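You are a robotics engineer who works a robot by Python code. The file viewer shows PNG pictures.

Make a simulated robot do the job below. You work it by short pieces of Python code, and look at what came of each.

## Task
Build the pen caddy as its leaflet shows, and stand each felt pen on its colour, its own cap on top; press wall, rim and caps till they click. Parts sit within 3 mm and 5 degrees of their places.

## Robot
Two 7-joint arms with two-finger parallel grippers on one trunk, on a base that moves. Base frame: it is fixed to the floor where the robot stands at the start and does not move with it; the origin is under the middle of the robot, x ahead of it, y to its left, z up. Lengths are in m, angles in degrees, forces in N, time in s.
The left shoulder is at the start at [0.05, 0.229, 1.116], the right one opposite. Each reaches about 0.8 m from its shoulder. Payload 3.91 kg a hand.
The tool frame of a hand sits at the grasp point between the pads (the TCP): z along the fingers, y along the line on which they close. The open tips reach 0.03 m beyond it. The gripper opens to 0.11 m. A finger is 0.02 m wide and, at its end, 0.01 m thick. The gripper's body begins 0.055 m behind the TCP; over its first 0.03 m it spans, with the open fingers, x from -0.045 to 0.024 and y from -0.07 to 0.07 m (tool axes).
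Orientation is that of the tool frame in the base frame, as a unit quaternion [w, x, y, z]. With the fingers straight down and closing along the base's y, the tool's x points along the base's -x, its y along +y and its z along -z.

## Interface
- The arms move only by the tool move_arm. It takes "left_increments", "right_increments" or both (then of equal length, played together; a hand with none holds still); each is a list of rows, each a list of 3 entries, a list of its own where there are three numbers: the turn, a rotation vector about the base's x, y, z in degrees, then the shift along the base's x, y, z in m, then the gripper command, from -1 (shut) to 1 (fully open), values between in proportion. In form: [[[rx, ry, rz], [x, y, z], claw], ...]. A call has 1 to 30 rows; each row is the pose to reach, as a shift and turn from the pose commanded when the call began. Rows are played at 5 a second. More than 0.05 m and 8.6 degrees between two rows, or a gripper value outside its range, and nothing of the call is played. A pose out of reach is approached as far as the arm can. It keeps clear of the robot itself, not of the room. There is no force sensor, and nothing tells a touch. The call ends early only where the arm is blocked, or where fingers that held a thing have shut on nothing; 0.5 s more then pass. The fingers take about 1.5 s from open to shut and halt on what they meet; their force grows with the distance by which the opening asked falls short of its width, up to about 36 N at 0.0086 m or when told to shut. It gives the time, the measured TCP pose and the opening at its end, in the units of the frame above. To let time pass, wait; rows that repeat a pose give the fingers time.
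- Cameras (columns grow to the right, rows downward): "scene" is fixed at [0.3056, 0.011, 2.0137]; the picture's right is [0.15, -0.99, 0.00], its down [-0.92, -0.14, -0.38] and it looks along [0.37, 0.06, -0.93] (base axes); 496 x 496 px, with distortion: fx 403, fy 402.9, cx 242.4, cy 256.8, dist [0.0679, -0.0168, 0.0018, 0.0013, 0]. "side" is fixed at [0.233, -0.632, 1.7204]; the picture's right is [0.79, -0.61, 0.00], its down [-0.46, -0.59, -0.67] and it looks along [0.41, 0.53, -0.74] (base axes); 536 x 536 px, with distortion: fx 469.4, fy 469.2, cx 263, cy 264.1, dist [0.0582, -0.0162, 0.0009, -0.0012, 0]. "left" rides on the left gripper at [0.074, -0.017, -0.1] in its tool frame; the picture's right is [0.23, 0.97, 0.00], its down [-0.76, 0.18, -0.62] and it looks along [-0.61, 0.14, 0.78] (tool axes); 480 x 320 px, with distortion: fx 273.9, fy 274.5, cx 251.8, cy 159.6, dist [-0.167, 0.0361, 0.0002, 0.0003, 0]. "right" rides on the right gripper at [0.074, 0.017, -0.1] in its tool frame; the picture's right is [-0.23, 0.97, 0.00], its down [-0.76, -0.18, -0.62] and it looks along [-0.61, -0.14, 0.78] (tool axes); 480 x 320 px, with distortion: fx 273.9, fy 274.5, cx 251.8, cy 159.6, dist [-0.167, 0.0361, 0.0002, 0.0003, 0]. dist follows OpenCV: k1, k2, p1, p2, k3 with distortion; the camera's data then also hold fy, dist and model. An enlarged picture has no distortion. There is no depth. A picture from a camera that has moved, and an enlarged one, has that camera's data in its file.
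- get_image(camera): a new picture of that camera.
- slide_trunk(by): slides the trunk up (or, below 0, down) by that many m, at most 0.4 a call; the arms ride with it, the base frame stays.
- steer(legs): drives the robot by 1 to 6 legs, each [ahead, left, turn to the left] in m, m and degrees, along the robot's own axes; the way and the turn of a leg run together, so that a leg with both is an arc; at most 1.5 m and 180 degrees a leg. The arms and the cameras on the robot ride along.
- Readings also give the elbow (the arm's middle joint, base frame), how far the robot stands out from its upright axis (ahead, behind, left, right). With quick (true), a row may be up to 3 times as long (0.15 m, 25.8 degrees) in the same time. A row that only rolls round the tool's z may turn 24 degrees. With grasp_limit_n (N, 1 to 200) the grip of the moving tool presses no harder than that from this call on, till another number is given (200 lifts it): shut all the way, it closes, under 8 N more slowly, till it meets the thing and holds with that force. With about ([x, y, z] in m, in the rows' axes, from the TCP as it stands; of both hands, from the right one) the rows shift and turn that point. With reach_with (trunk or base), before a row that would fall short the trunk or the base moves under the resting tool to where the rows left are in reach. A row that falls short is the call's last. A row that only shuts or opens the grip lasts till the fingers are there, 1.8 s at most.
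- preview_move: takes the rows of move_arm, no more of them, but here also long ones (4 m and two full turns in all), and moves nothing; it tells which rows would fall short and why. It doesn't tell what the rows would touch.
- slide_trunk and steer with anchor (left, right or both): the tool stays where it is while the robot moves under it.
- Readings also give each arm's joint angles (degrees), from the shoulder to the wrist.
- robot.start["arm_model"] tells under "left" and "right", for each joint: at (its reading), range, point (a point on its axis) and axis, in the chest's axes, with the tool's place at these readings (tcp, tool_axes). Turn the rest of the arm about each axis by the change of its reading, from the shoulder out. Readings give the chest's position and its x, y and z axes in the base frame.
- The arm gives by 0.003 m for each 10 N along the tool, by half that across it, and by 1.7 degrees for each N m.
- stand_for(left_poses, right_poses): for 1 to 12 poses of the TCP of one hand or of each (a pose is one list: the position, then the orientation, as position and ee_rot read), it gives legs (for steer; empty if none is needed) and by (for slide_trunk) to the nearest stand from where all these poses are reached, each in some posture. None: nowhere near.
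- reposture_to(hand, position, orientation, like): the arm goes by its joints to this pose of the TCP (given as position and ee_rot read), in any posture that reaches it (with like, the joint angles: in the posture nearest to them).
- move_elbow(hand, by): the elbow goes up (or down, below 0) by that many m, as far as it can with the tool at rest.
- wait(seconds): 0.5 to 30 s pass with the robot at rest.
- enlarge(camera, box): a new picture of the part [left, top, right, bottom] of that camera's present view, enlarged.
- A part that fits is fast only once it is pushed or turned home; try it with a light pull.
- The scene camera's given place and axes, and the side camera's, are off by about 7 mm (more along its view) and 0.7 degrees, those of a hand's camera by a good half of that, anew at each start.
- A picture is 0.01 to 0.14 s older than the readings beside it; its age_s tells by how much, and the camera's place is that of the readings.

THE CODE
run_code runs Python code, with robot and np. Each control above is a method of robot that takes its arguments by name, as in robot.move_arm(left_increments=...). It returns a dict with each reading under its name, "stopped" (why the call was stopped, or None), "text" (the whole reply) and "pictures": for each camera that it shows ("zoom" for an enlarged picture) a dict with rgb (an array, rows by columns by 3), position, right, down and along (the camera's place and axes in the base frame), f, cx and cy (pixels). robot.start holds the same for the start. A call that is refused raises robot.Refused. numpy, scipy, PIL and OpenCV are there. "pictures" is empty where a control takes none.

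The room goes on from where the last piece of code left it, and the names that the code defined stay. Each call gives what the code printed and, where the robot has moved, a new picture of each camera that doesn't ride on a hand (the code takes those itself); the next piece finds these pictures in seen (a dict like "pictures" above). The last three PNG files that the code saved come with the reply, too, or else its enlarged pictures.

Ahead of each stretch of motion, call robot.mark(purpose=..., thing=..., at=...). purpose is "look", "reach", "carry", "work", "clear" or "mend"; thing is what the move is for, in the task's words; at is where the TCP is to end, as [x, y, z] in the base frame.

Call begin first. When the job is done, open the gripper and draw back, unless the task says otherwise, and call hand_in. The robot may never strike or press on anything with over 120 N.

Request:
begin()

```text
The code runs in /workdir/runs/start0.
time: 0.0
left_position: [0.4717, 0.0933, 1.0506]
left_ee_rot: [0.0, 0.0, 1.0, 0.0]
left_gripper_width: 0.1099
left_joint angles: [106.6, 26.8, -90.2, 89.8, -75.1, 97.2, -116.0]
left_elbow: [0.3229, 0.3489, 1.1994]
right_position: [0.3475, -0.331, 0.9997]
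right_ee_rot: [0.0, 0.0, 1.0, 0.0]
right_gripper_width: 0.11
right_joint angles: [-15.3, 117.4, 17.8, 123.7, 112.8, -76.2, 38.8]
right_elbow: [0.107, -0.5009, 1.2531]
trunk travel left (down, up): [-0.336, 0.167]
robot x, y, heading: [-0.001, -0.0029, 0.1]
stands out: [0.517, 0.295, 0.41, 0.576]
chest position: [0.0003, -0.0004, 1.1167]
chest axes: [[1.0, 0.0, 0.0], [0.0, 1.0, 0.0], [0.0, 0.0, 1.0]]
at 0 s; pictures: scene, side
```

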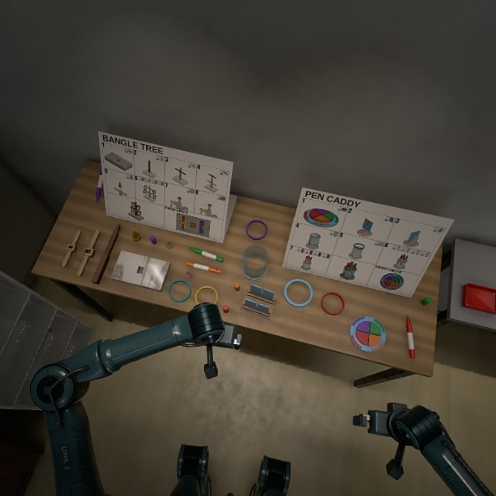

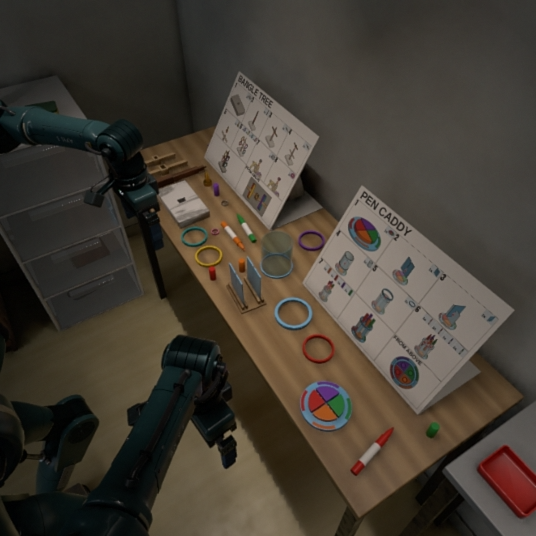

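```python
from PIL import Image
print(robot.start.keys())
print(robot.start['text'])
def sv(p,name):
    Image.fromarray(p['rgb']).save(name)
def zoom(cam,box,name=None):
    r=robot.enlarge(camera=cam,box=box)
    p=r['pictures']['zoom']
    if name: sv(p,name)
    return p
p=zoom('scene',[280,170,460,310],'a.png')
print({k:(v if k!='rgb' else v.shape) for k,v in p.items()})
p=zoom('side',[295,180,520,420],'b.png')
print({k:(v if k!='rgb' else v.shape) for k,v in p.items()})
```

```text
dict_keys(['stopped', 'text', 'time', 'left_position', 'left_ee_rot', 'left_gripper_width', 'left_joint angles', 'left_elbow', 'right_position', 'right_ee_rot', 'right_gripper_width', 'right_joint angles', 'right_elbow', 'trunk travel left (down, up)', 'robot x, y, heading', 'stands out', 'chest position', 'chest axes', 'pictures', 'arm_model'])
time: 0.0
left_position: [0.4717, 0.0933, 1.0506]
left_ee_rot: [0.0, 0.0, 1.0, 0.0]
left_gripper_width: 0.1099
left_joint angles: [106.6, 26.8, -90.2, 89.8, -75.1, 97.2, -116.0]
left_elbow: [0.3229, 0.3489, 1.1994]
right_position: [0.3475, -0.331, 0.9997]
right_ee_rot: [0.0, 0.0, 1.0, 0.0]
right_gripper_width: 0.11
right_joint angles: [-15.3, 117.4, 17.8, 123.7, 112.8, -76.2, 38.8]
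right_elbow: [0.107, -0.5009, 1.2531]
trunk travel left (down, up): [-0.336, 0.167]
robot x, y, heading: [-0.001, -0.0029, 0.1]
stands out: [0.517, 0.295, 0.41, 0.576]
chest position: [0.0003, -0.0004, 1.1167]
chest axes: [[1.0, 0.0, 0.0], [0.0, 1.0, 0.0], [0.0, 0.0, 1.0]]
{'position': array([0.3056, 0.011 , 2.0137]), 'right': array([ 0.1519, -0.9884,  0.    ]), 'down': array([-0.9155, -0.1407, -0.3769]), 'along': array([ 0.3726,  0.0573, -0.9262]), 'f': 1136.1, 'cx': -105.6, 'cy': 295.2, 'age_s': 0.061, 'rgb': (496, 496, 3)}
{'position': array([ 0.233 , -0.632 ,  1.7204]), 'right': array([ 0.789 , -0.6144,  0.    ]), 'down': array([-0.4573, -0.5873, -0.6678]), 'along': array([ 0.4103,  0.5269, -0.7444]), 'f': 1053.6, 'cx': -52.3, 'cy': 188.4, 'age_s': 0.061, 'rgb': (536, 536, 3)}
at 0 s; pictures: a.png, b.png
```

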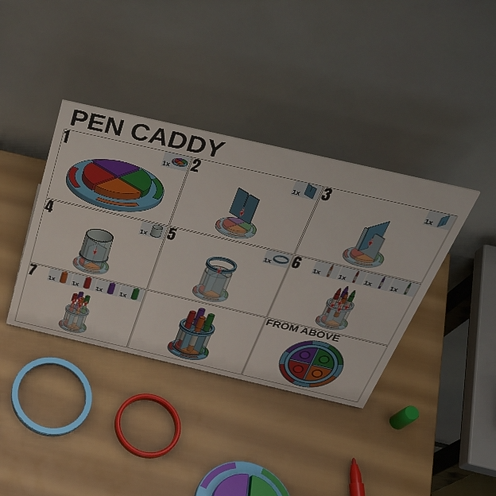

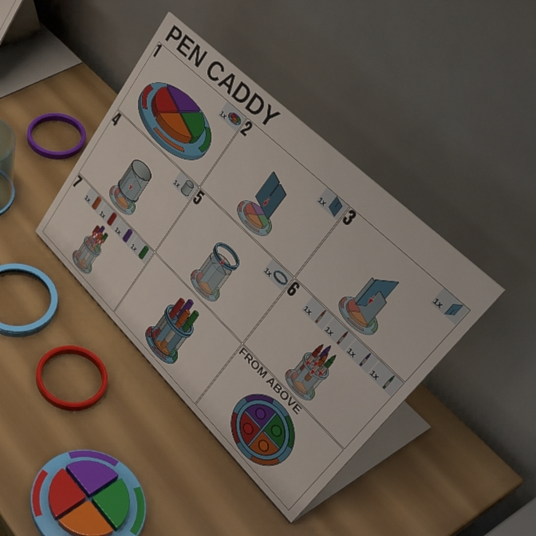

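```python
def grid(ps,name,cols=2):
    h=max(p['rgb'].shape[0] for p in ps); w=max(p['rgb'].shape[1] for p in ps)
    rows=(len(ps)+cols-1)//cols
    im=np.zeros((h*rows,w*cols,3),np.uint8)
    for i,p in enumerate(ps):
        a=p['rgb']; r,c=divmod(i,cols)
        im[r*h:r*h+a.shape[0],c*w:c*w+a.shape[1]]=a
    Image.fromarray(im).save(name)
def brighten(p,g=1.6):
    q=dict(p); q['rgb']=np.clip(p['rgb'].astype(float)*g,0,255).astype(np.uint8); return q
def zc(cam,cx,cy,s):
    return zoom(cam,[cx-s/2,cy-s/2,cx+s/2,cy+s/2])
grid([brighten(zc('scene',*c,56)) for c in [(323,212),(371,222),(422,232),(316,241)]],'a.png')
grid([brighten(zc('scene',*c,56)) for c in [(360,249),(408,259),(308,261),(350,271)]],'b.png')
grid([brighten(zc('side',*c,70)) for c in [(405,262),(457,310),(430,340),(404,368)]],'c.png')
```

```text
at 0 s; pictures: a.png, b.png, c.png
```

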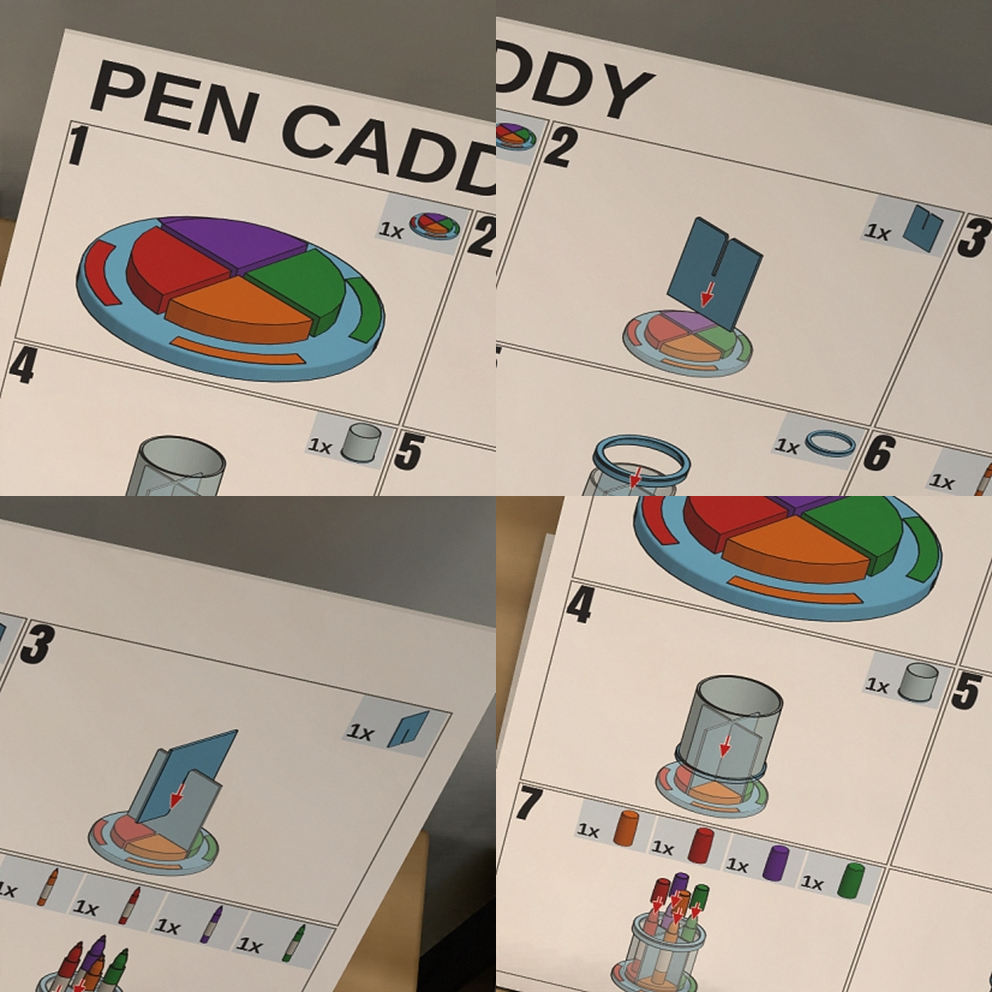

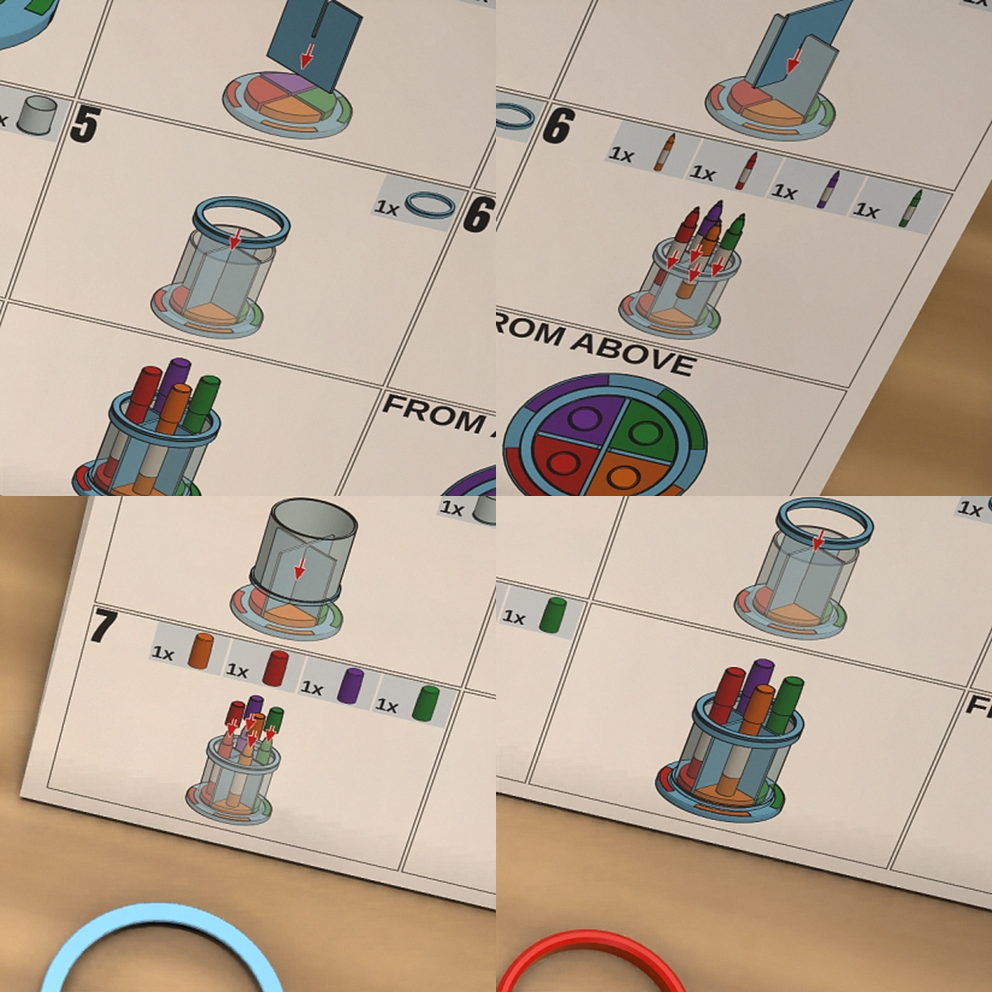

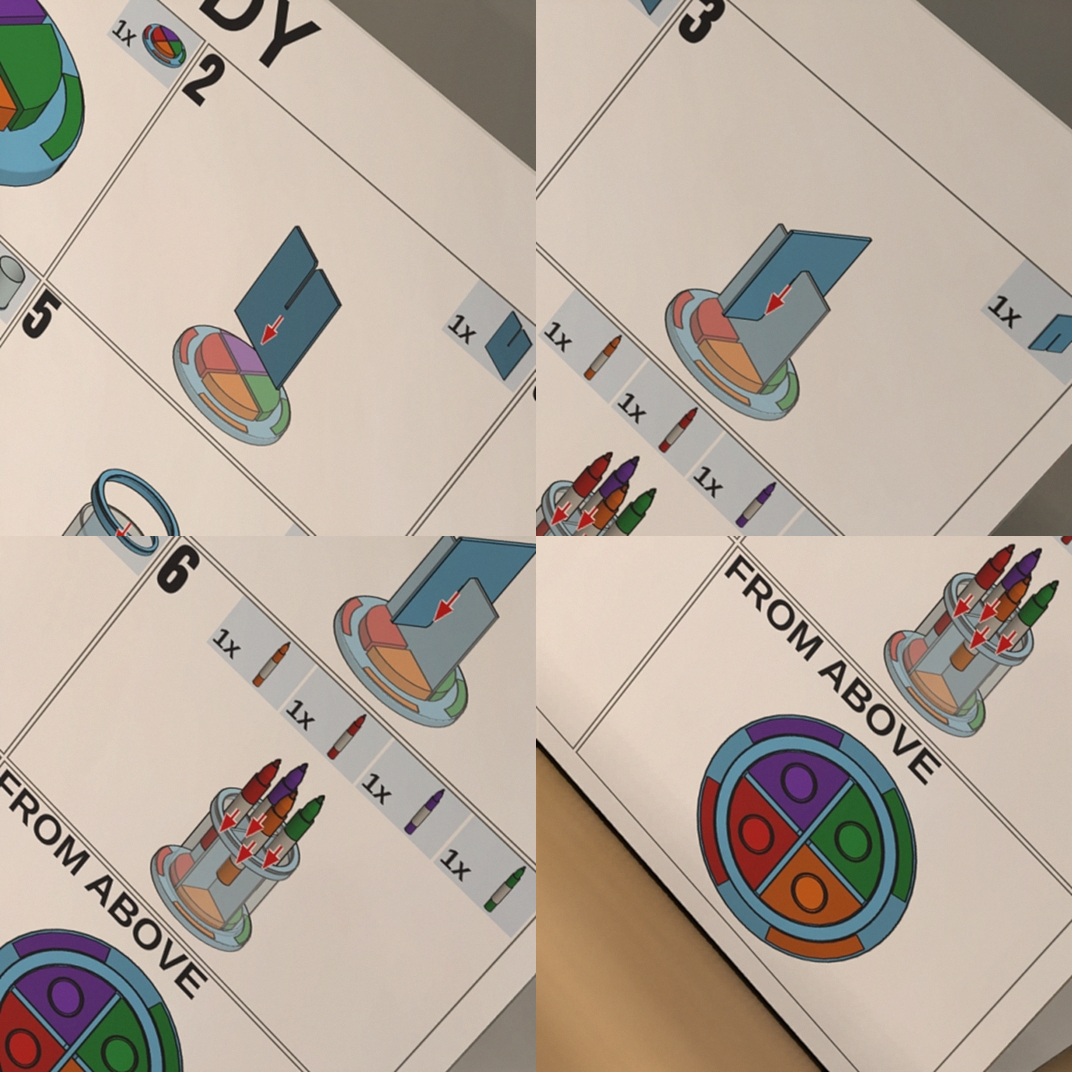

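```python
grid([brighten(zc('scene',*c,84),1.4) for c in [(258,290),(205,270),(150,245),(100,205)]],'a.png')
grid([brighten(zc('scene',*c,84),1.4) for c in [(312,295),(385,330),(420,315),(250,245)]],'b.png')
grid([brighten(zc('side',*c,90),1.4) for c in [(255,275),(225,225),(326,405),(400,440)]],'c.png')
```

```text
at 0 s; pictures: a.png, b.png, c.png
```

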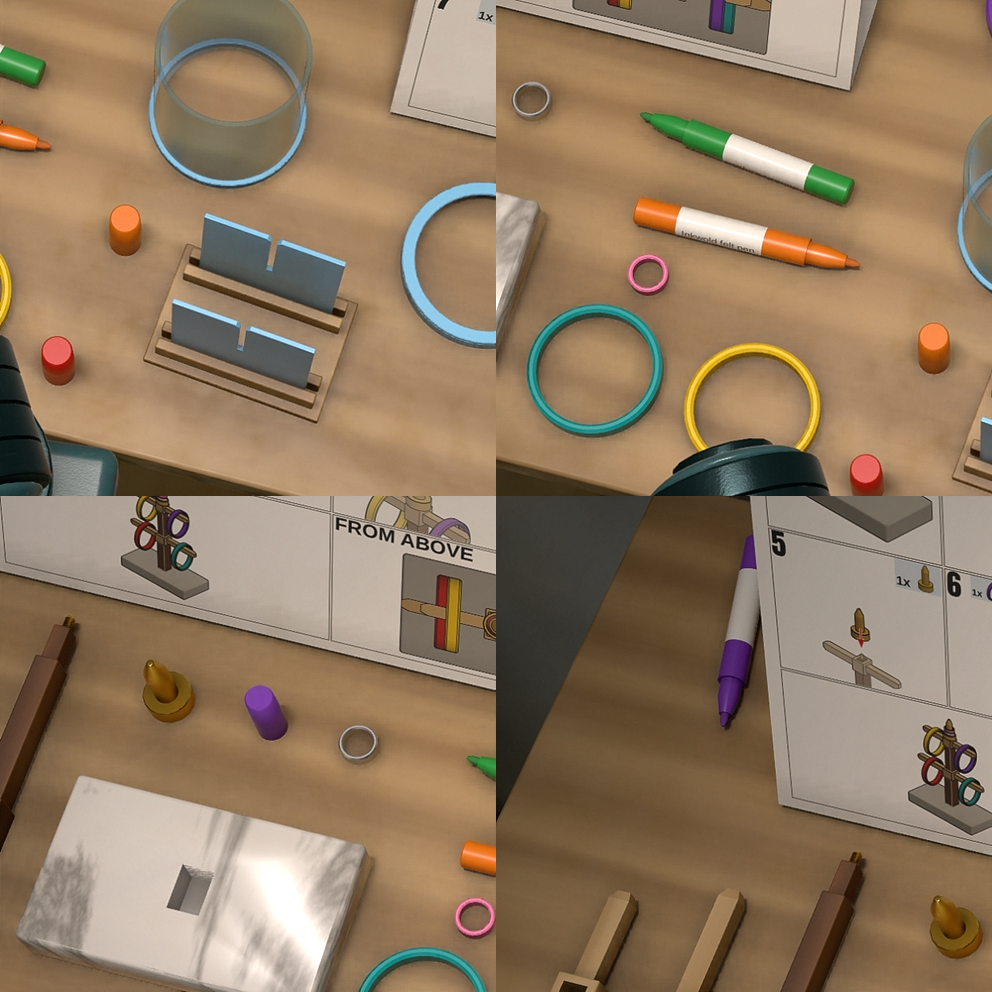

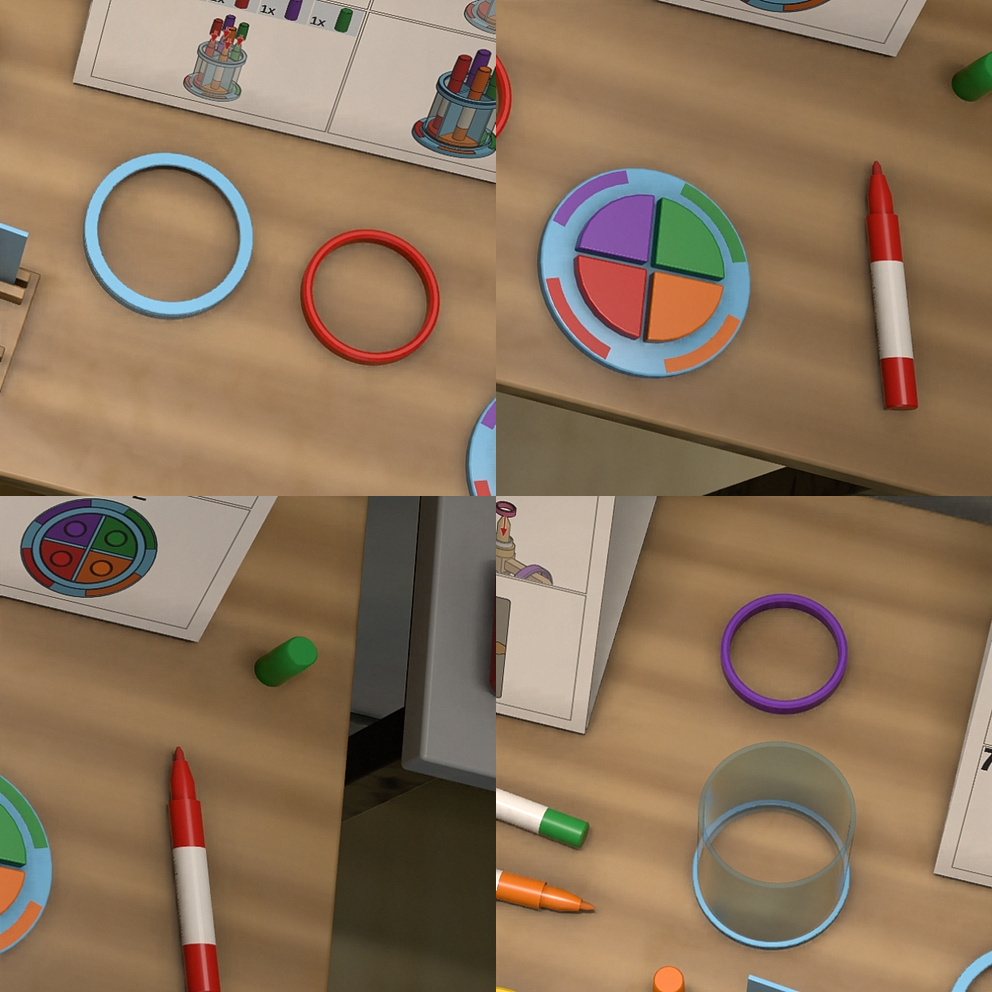

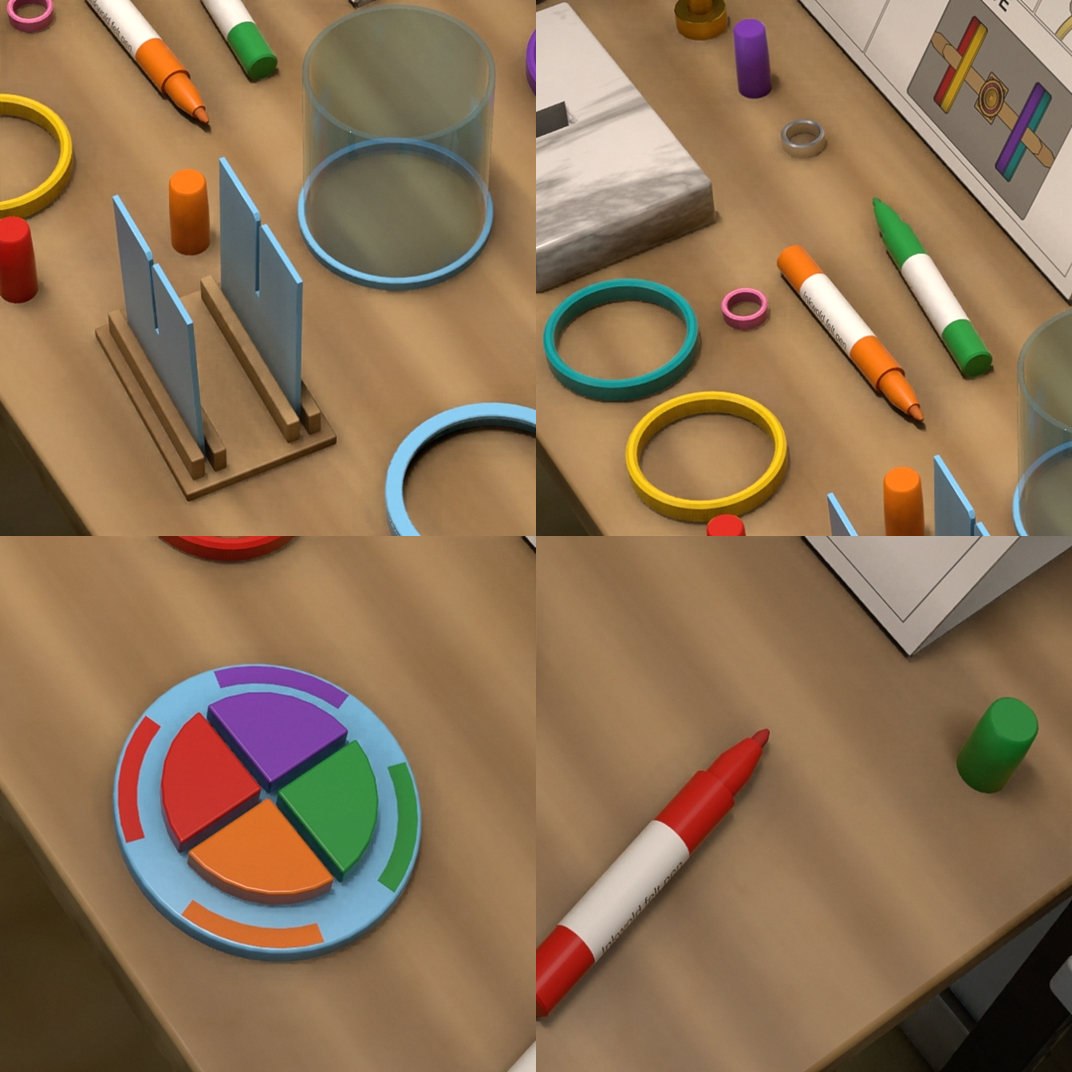

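```python
import cv2, json
from scipy.spatial.transform import Rotation as Rot
np.set_printoptions(precision=4,suppress=True,linewidth=150)
S=robot.start['pictures']
for k in S: print(k,{a:b for a,b in S[k].items() if a!='rgb'})
print(robot.start['arm_model'])
def ray(p,u,v):
    if 'dist' in p and p['dist'] is not None:
        K=np.array([[p['f'],0,p['cx']],[0,p.get('fy',p['f']),p['cy']],[0,0,1]])
        x,y=cv2.undistortPointsIter(np.array([[[u,v]]],float),K,np.array(p['dist'],float),None,None,(3,100,1e-10))[0,0]
    else:
        x=(u-p['cx'])/p['f']; y=(v-p['cy'])/p['f']
    d=x*np.array(p['right'])+y*np.array(p['down'])+np.array(p['along'])
    return np.array(p['position'],float),d/np.linalg.norm(d)
def tri(rs):
    A=np.zeros((3,3));b=np.zeros(3)
    for o,d in rs:
        M=np.eye(3)-np.outer(d,d);A+=M;b+=M@o
    X=np.linalg.solve(A,b)
    return X,[float(np.linalg.norm(np.cross(X-o,d))) for o,d in rs]
def onz(p,u,v,z):
    o,d=ray(p,u,v); return o+d*(z-o[2])/d[2]
for n,a,b in [('base',(368.5,333),(326,403)),('rim',(298.5,293),(293.5,313)),('gcap',(428.5,300),(434.5,427)),('ocap',(237,285),(241.5,261.5)),('rcap',(226,308),(212,269)),('pcap',(152,238),(216,185))]:
    print(n,tri([ray(S['scene'],*a),ray(S['side'],*b)]))
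L0=robot.get_image(camera='left');R0=robot.get_image(camera='right')
print(L0.keys())
print({a:b for a,b in L0['pictures']['left'].items() if a!='rgb'})
print({a:b for a,b in R0['pictures']['right'].items() if a!='rgb'})
grid([L0['pictures']['left'],R0['pictures']['right']],'a.png')
```

```text
scene {'position': array([0.3056, 0.011 , 2.0137]), 'right': array([ 0.1519, -0.9884,  0.    ]), 'down': array([-0.9155, -0.1407, -0.3769]), 'along': array([ 0.3726,  0.0573, -0.9262]), 'f': 403.0, 'cx': 242.4, 'cy': 256.8, 'fy': 402.9, 'dist': array([ 0.0679, -0.0168,  0.0018,  0.0013,  0.    ]), 'model': 'radial', 'age_s': 0.061}
right {'position': array([ 0.2733, -0.3145,  1.1002]), 'right': array([ 0.2259,  0.9741, -0.0005]), 'down': array([ 0.7616, -0.1763,  0.6236]), 'along': array([ 0.6074, -0.1413, -0.7817]), 'f': 273.9, 'cx': 251.8, 'cy': 159.6, 'fy': 274.5, 'dist': array([-0.167 ,  0.0361,  0.0002,  0.0003,  0.    ]), 'model': 'radial', 'age_s': 0.021}
left {'position': array([0.3978, 0.0756, 1.1505]), 'right': array([-0.2278,  0.9737,  0.0005]), 'down': array([0.7621, 0.1779, 0.6225]), 'along': array([ 0.6061,  0.1421, -0.7826]), 'f': 273.9, 'cx': 251.8, 'cy': 159.6, 'fy': 274.5, 'dist': array([-0.167 ,  0.0361,  0.0002,  0.0003,  0.    ]), 'model': 'radial', 'age_s': 0.014}
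side {'position': array([ 0.233 , -0.632 ,  1.7204]), 'right': array([ 0.789 , -0.6144,  0.    ]), 'down': array([-0.4573, -0.5873, -0.6678]), 'along': array([ 0.4103,  0.5269, -0.7444]), 'f': 469.4, 'cx': 263.0, 'cy': 264.1, 'fy': 469.2, 'dist': array([ 0.0582, -0.0162,  0.0009, -0.0012,  0.    ]), 'model': 'radial', 'age_s': 0.061}
{'left': {'at': [106.58, 26.81, -90.22, 89.84, -75.15, 97.22, -116.03], 'range': [[-66.0, 170.0], [-23.0, 147.0], [-147.0, 147.0], [2.0, 144.0], [-164.0, 164.0], [-115.0, 115.0], [-172.0, 172.0]], 'point': [[0.05, 0.1646, 0.0], [0.05, 0.229, 0.0], [0.1296, 0.2709, 0.0237], [0.3238, 0.351, 0.0815], [0.3828, 0.2745, 0.0986], [0.4716, 0.0926, 0.1243], [0.4716, 0.0926, 0.0693]], 'axis': [[0.0, -1.0, 0.0], [-0.2854, 0.0, 0.9584], [-0.8554, -0.451, -0.2548], [0.2838, 0.0034, -0.9589], [-0.4357, 0.8912, -0.1258], [0.8984, 0.4392, 0.0001], [-0.0002, 0.0001, 1.0]], 'slides': [False, False, False, False, False, False, False], 'tcp': [0.4717, 0.0926, -0.0657], 'tool_axes': [[-1.0, -0.0005, -0.0002], [-0.0005, 1.0, -0.0001], [0.0002, -0.0001, -1.0]]}, 'right': {'at': [-15.31, 117.44, 17.76, 123.69, 112.76, -76.19, 38.8], 'range': [[-66.0, 170.0], [-23.0, 147.0], [-147.0, 147.0], [2.0, 144.0], [-164.0, 164.0], [-115.0, 115.0], [-172.0, 172.0]], 'point': [[0.05, -0.1646, 0.0], [0.05, -0.229, 0.0], [0.0613, -0.3115, 0.0413], [0.1075, -0.5013, 0.138], [0.1931, -0.456, 0.1226], [0.3474, -0.3317, 0.0739], [0.3474, -0.3317, 0.0189]], 'axis': [[0.0, -1.0, 0.0], [-0.9645, 0.0, 0.264], [0.1217, -0.8875, 0.4445], [-0.071, 0.4389, 0.8957], [0.7563, 0.6092, -0.2386], [0.6272, -0.7788, -0.0005], [-0.0002, 0.0005, -1.0]], 'slides': [False, False, False, False, False, False, False], 'tcp': [0.3474, -0.3316, -0.1161], 'tool_axes': [[-1.0, -0.0008, 0.0002], [-0.0008, 1.0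, 0.0005], [-0.0002, 0.0005, -1.0]]}}
base (array([ 0.6299, -0.3448,  0.7297]), [0.004274831248246368, 0.0042748312482461465])
rim (array([ 0.7283, -0.1145,  0.7325]), [0.006628625342761656, 0.006628625342761706])
gcap (array([ 0.7654, -0.5261,  0.7457]), [0.006422165389243326, 0.006422165389243258])
ocap (array([0.7136, 0.0894, 0.7636]), [0.005619944737075224, 0.0056199447370750945])
rcap (array([0.6313, 0.1114, 0.77  ]), [0.006080876439279299, 0.006080876439279337])
pcap (array([0.8363, 0.3991, 0.7714]), [0.009006105409927226, 0.009006105409927174])
dict_keys(['stopped', 'text', 'taken', 'pictures'])
{'position': array([0.3978, 0.0756, 1.1505]), 'right': array([-0.2278,  0.9737,  0.0005]), 'down': array([0.7621, 0.1779, 0.6225]), 'along': array([ 0.6061,  0.1421, -0.7826]), 'f': 273.9, 'cx': 251.8, 'cy': 159.6, 'fy': 274.5, 'dist': array([-0.167 ,  0.0361,  0.0002,  0.0003,  0.    ]), 'model': 'radial', 'age_s': 0.014}
{'position': array([ 0.2733, -0.3145,  1.1002]), 'right': array([ 0.2259,  0.9741, -0.0005]), 'down': array([ 0.7616, -0.1763,  0.6236]), 'along': array([ 0.6074, -0.1413, -0.7817]), 'f': 273.9, 'cx': 251.8, 'cy': 159.6, 'fy': 274.5, 'dist': array([-0.167 ,  0.0361,  0.0002,  0.0003,  0.    ]), 'model': 'radial', 'age_s': 0.021}
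at 0 s; pictures: a.png
```

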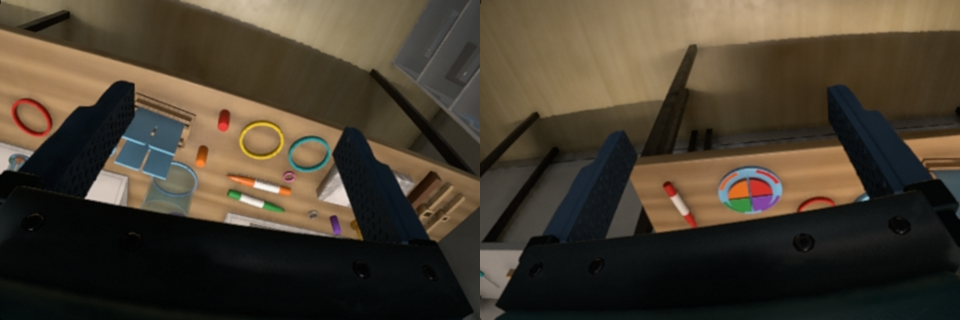

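```python
import pickle, time
state=dict(robot.start)
def mosaic(cam,box,scale=6.0,step=None):
    """undistorted high-res picture stitched from enlarged tiles"""
    W,H={'scene':(496,496),'side':(536,536),'left':(480,320),'right':(480,320)}[cam]
    tw=W/scale; th=H/scale
    l,t,r,b=box
    nx=max(1,int(np.ceil((r-l-tw)/(tw*0.85)))+1); ny=max(1,int(np.ceil((b-t-th)/(th*0.85)))+1)
    xs=np.linspace(l,r-tw,nx) if nx>1 else [(l+r-tw)/2]
    ys=np.linspace(t,b-th,ny) if ny>1 else [(t+b-th)/2]
    tiles=[zoom(cam,[float(np.clip(x,0,W-tw)),float(np.clip(y,0,H-th)),float(np.clip(x,0,W-tw)+tw),float(np.clip(y,0,H-th)+th)]) for y in ys for x in xs]
    f=S[cam]['f']*scale
    x0=min((0-p['cx'])/p['f'] for p in tiles); x1=max((p['rgb'].shape[1]-1-p['cx'])/p['f'] for p in tiles)
    y0=min((0-p['cy'])/p['f'] for p in tiles); y1=max((p['rgb'].shape[0]-1-p['cy'])/p['f'] for p in tiles)
    cx=-x0*f; cy=-y0*f; w=int((x1-x0)*f)+1; h=int((y1-y0)*f)+1
    acc=np.zeros((h,w,3),np.float32); wt=np.zeros((h,w),np.float32)
    for p in tiles:
        s=f/p['f']; M=np.array([[s,0,cx-s*p['cx']],[0,s,cy-s*p['cy']]])
        m=np.ones(p['rgb'].shape[:2],np.float32); m[:2]=0;m[-2:]=0;m[:,:2]=0;m[:,-2:]=0
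        mm=cv2.warpAffine(m,M,(w,h))
        acc+=cv2.warpAffine(p['rgb'].astype(np.float32),M,(w,h),flags=cv2.INTER_CUBIC,borderMode=cv2.BORDER_REPLICATE)*mm[...,None]; wt+=mm
    q={k:tiles[0][k] for k in ['position','right','down','along']}
    q.update(f=f,cx=cx,cy=cy,cam=cam,rgb=np.clip(acc/np.maximum(wt,1e-6)[...,None],0,255).astype(np.uint8))
    return q
t0=time.time()
p=zoom('right',[230,160,310,213.3]); print({k:(v if k!='rgb' else v.shape) for k,v in p.items()},time.time()-t0)
p2=zoom('right',[230,150,310,230]); print({k:(v if k!='rgb' else v.shape) for k,v in p2.items()},time.time()-t0)
grid([p,p2],'a.png')
```

```text
{'position': array([ 0.2733, -0.3145,  1.1002]), 'right': array([ 0.2259,  0.9741, -0.0005]), 'down': array([ 0.7616, -0.1763,  0.6236]), 'along': array([ 0.6074, -0.1413, -0.7817]), 'f': 1623.8, 'cx': 130.2, 'cy': -2.4, 'age_s': 0.021, 'rgb': (320, 480, 3)} 0.47361159324645996
{'position': array([ 0.2733, -0.3145,  1.1002]), 'right': array([ 0.2259,  0.9741, -0.0005]), 'down': array([ 0.7616, -0.1763,  0.6236]), 'along': array([ 0.6074, -0.1413, -0.7817]), 'f': 1078.4, 'cx': 166.7, 'cy': 37.9, 'age_s': 0.021, 'rgb': (320, 480, 3)} 0.8990485668182373
at 0 s; pictures: a.png
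```

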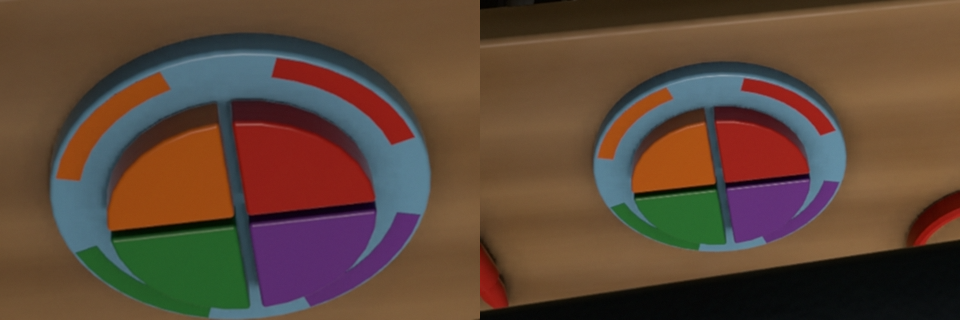

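```python
def q2R(q): return Rot.from_quat([q[1],q[2],q[3],q[0]]).as_matrix()
def R2q(R):
    q=Rot.from_matrix(R).as_quat(); return [float(q[3]),float(q[0]),float(q[1]),float(q[2])]
def pose(h,st=None):
    st=st or state
    return np.array(st[h+'_position'],float),q2R(st[h+'_ee_rot'])
P={}
def shot(name,cam,box,scale):
    p=mosaic(cam,box,scale); p['name']=name; p['L']=pose('left'); p['R']=pose('right'); P[name]=p
    return p
shot('sc0','scene',[20,130,460,390],6)
shot('sd0','side',[140,130,470,500],6)
shot('l0','left',[0,40,480,260],5)
shot('r0','right',[100,70,480,260],5)
for k in P: print(k,P[k]['rgb'].shape)
sv(P['l0'],'a.png'); sv(P['r0'],'b.png'); sv(P['sc0'],'c.png')
```

```text
sc0 (1552, 2605, 3)
sd0 (2203, 1970, 3)
l0 (1358, 2859, 3)
r0 (1135, 2150, 3)
at 0 s; pictures: none, as the robot has not moved
```

View /workdir/runs/start0/a.png

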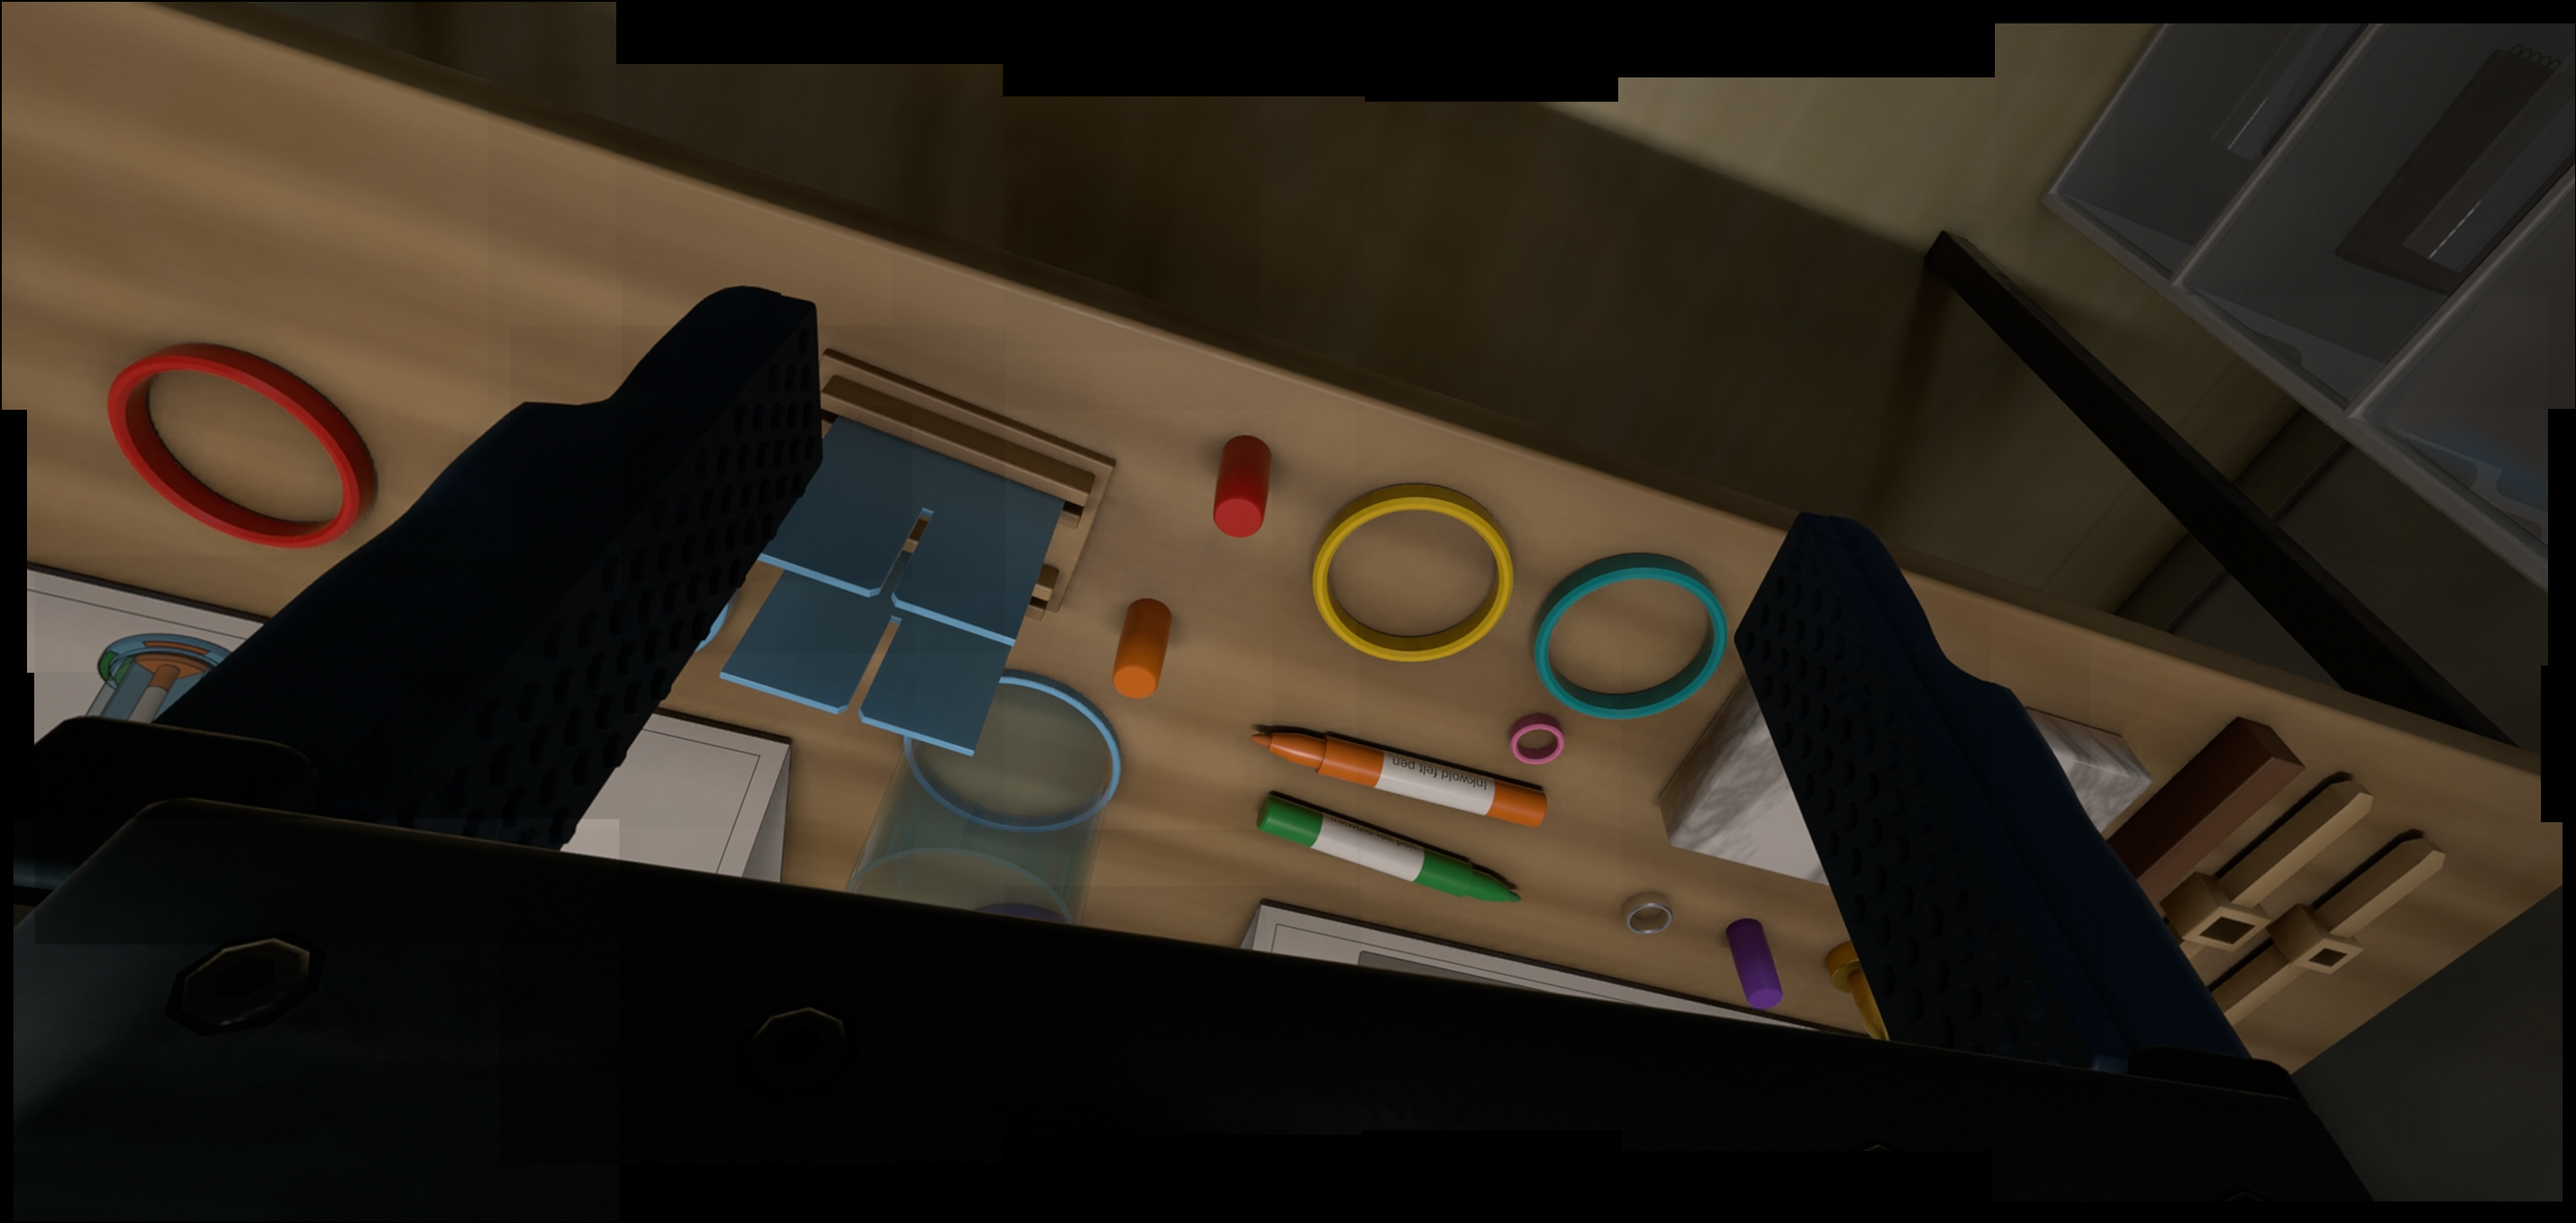

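View /workdir/runs/start0/c.png

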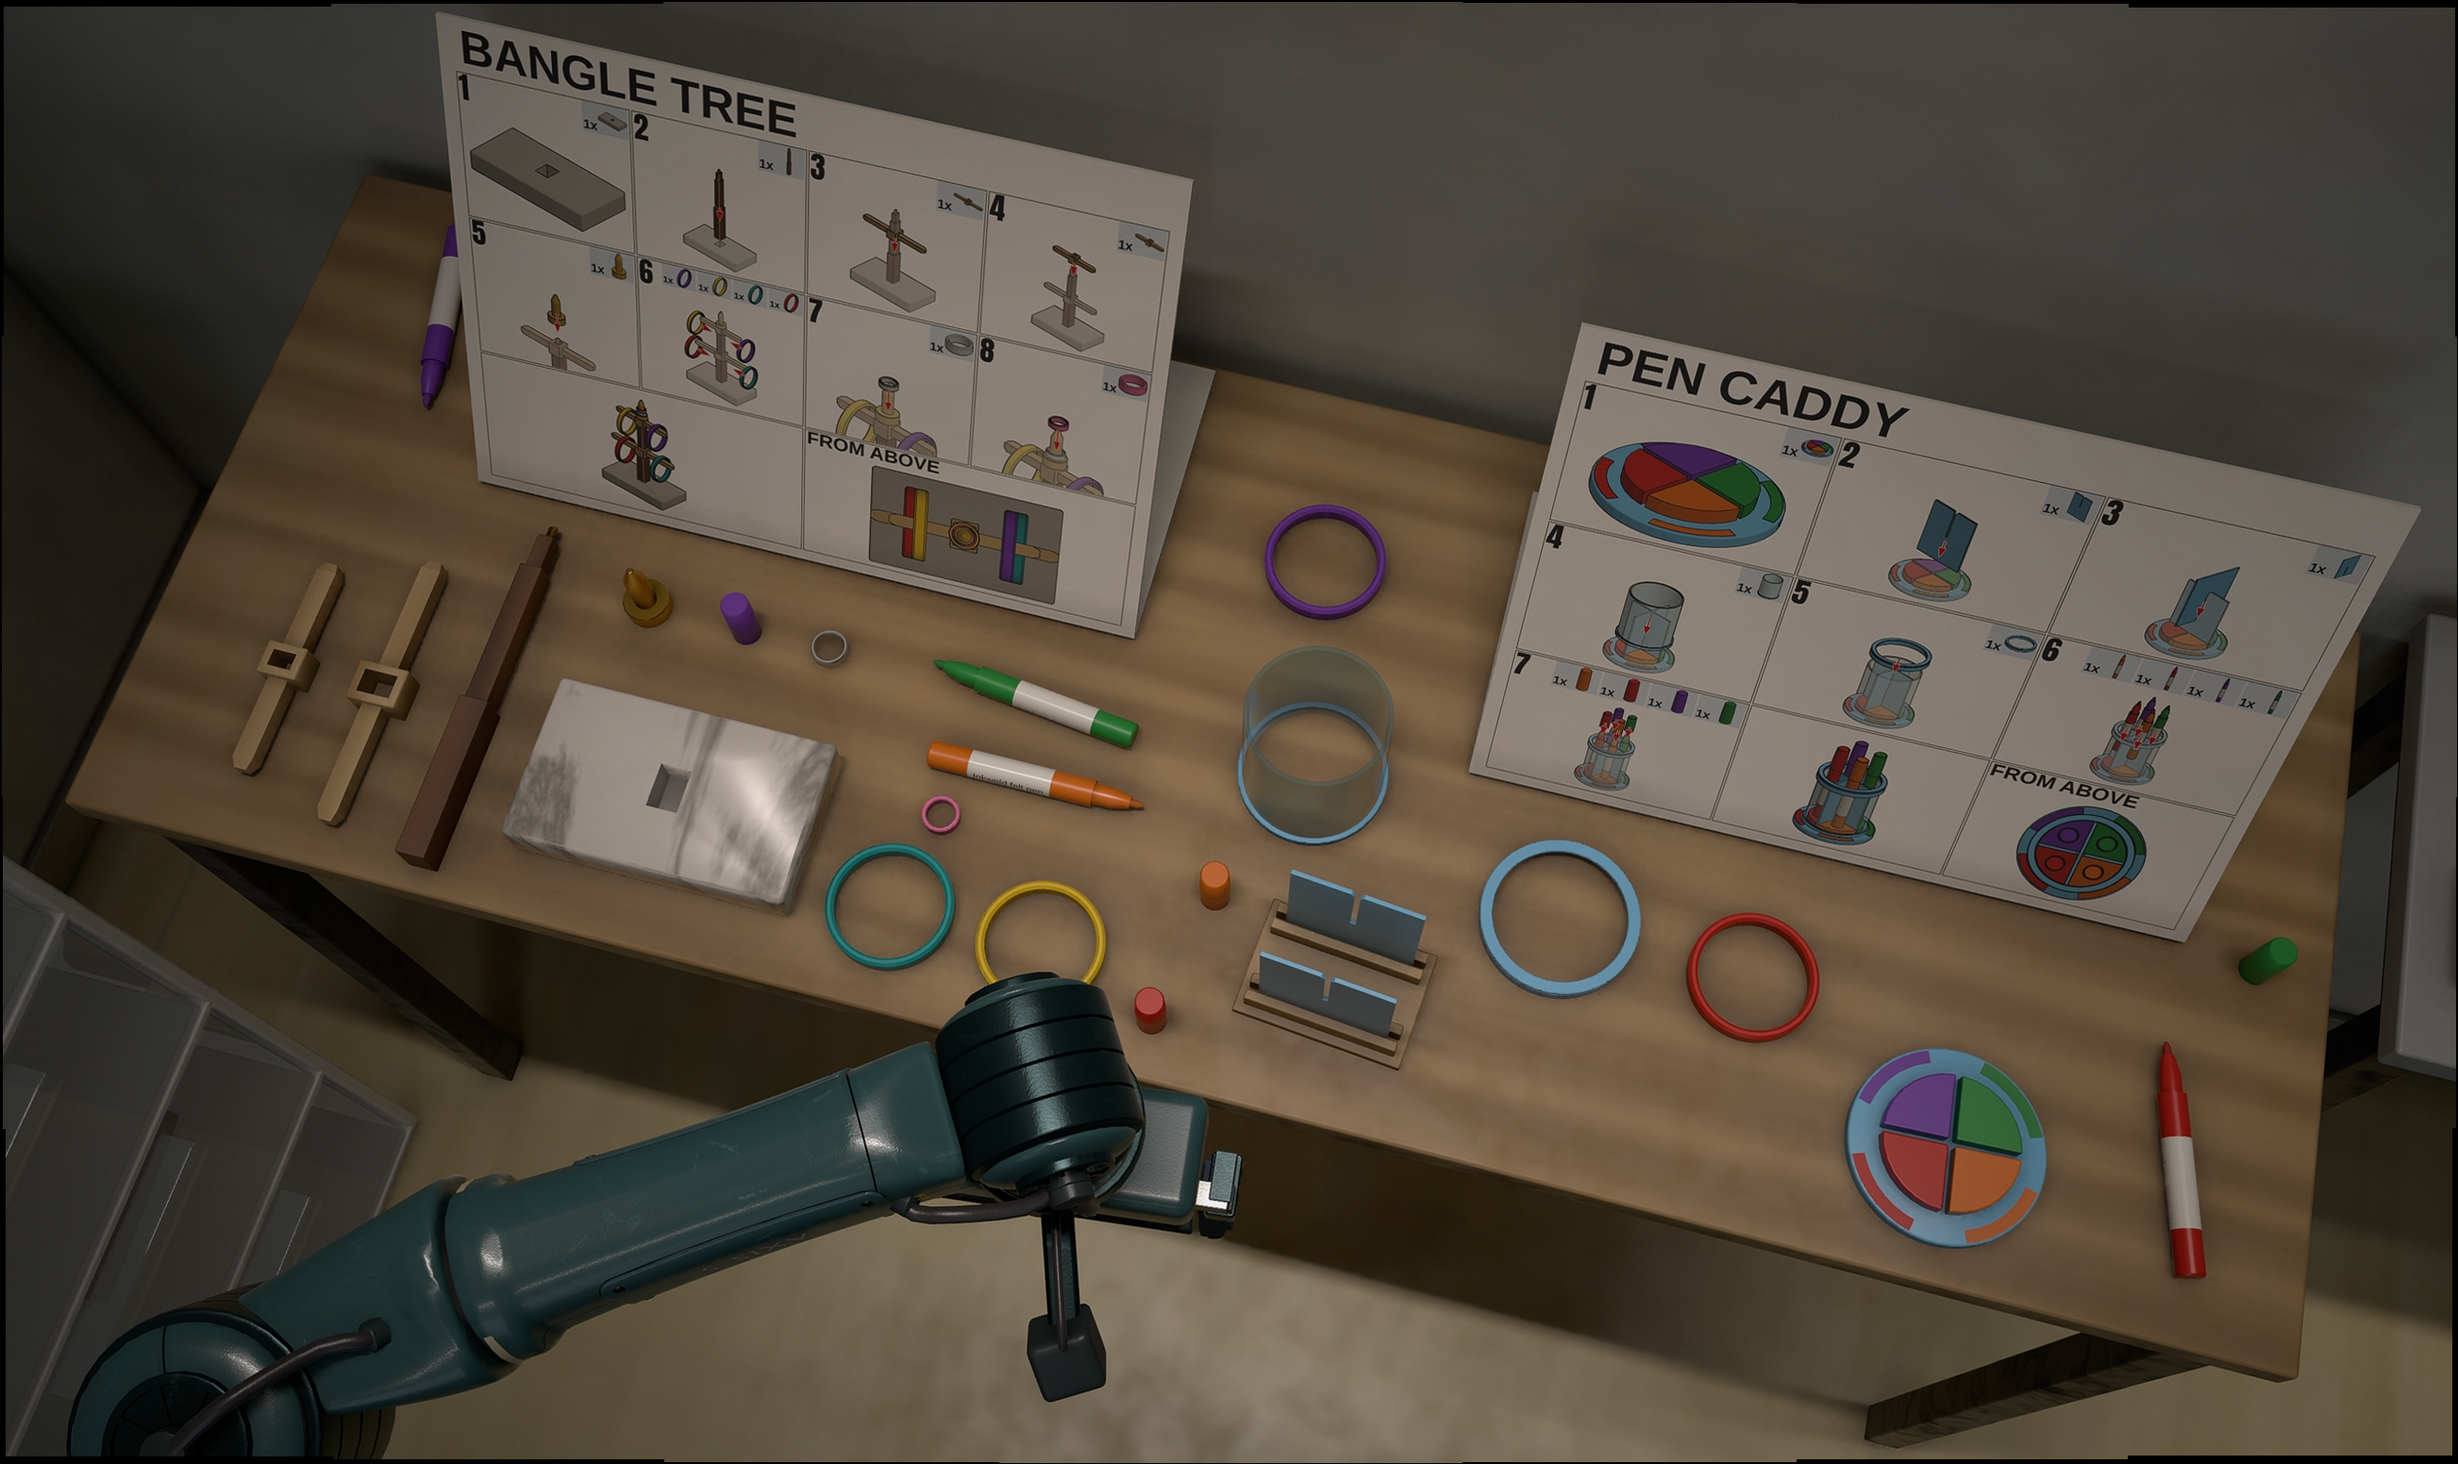

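```python
def crop(p,box,name=None,g=1.4,s=1):
    a=p['rgb'][box[1]:box[3],box[0]:box[2]]
    a=np.clip(a.astype(float)*g,0,255).astype(np.uint8)
    if s!=1: a=cv2.resize(a,None,fx=s,fy=s,interpolation=cv2.INTER_CUBIC if s>1 else cv2.INTER_AREA)
    if name: Image.fromarray(a).save(name)
    return {'rgb':a}
crop(P['sd0'],[0,150,1250,1450],'a.png'); crop(P['r0'],[0,0,2150,1135],'b.png',s=0.5)
```

```text
at 0 s; pictures: a.png, b.png
```

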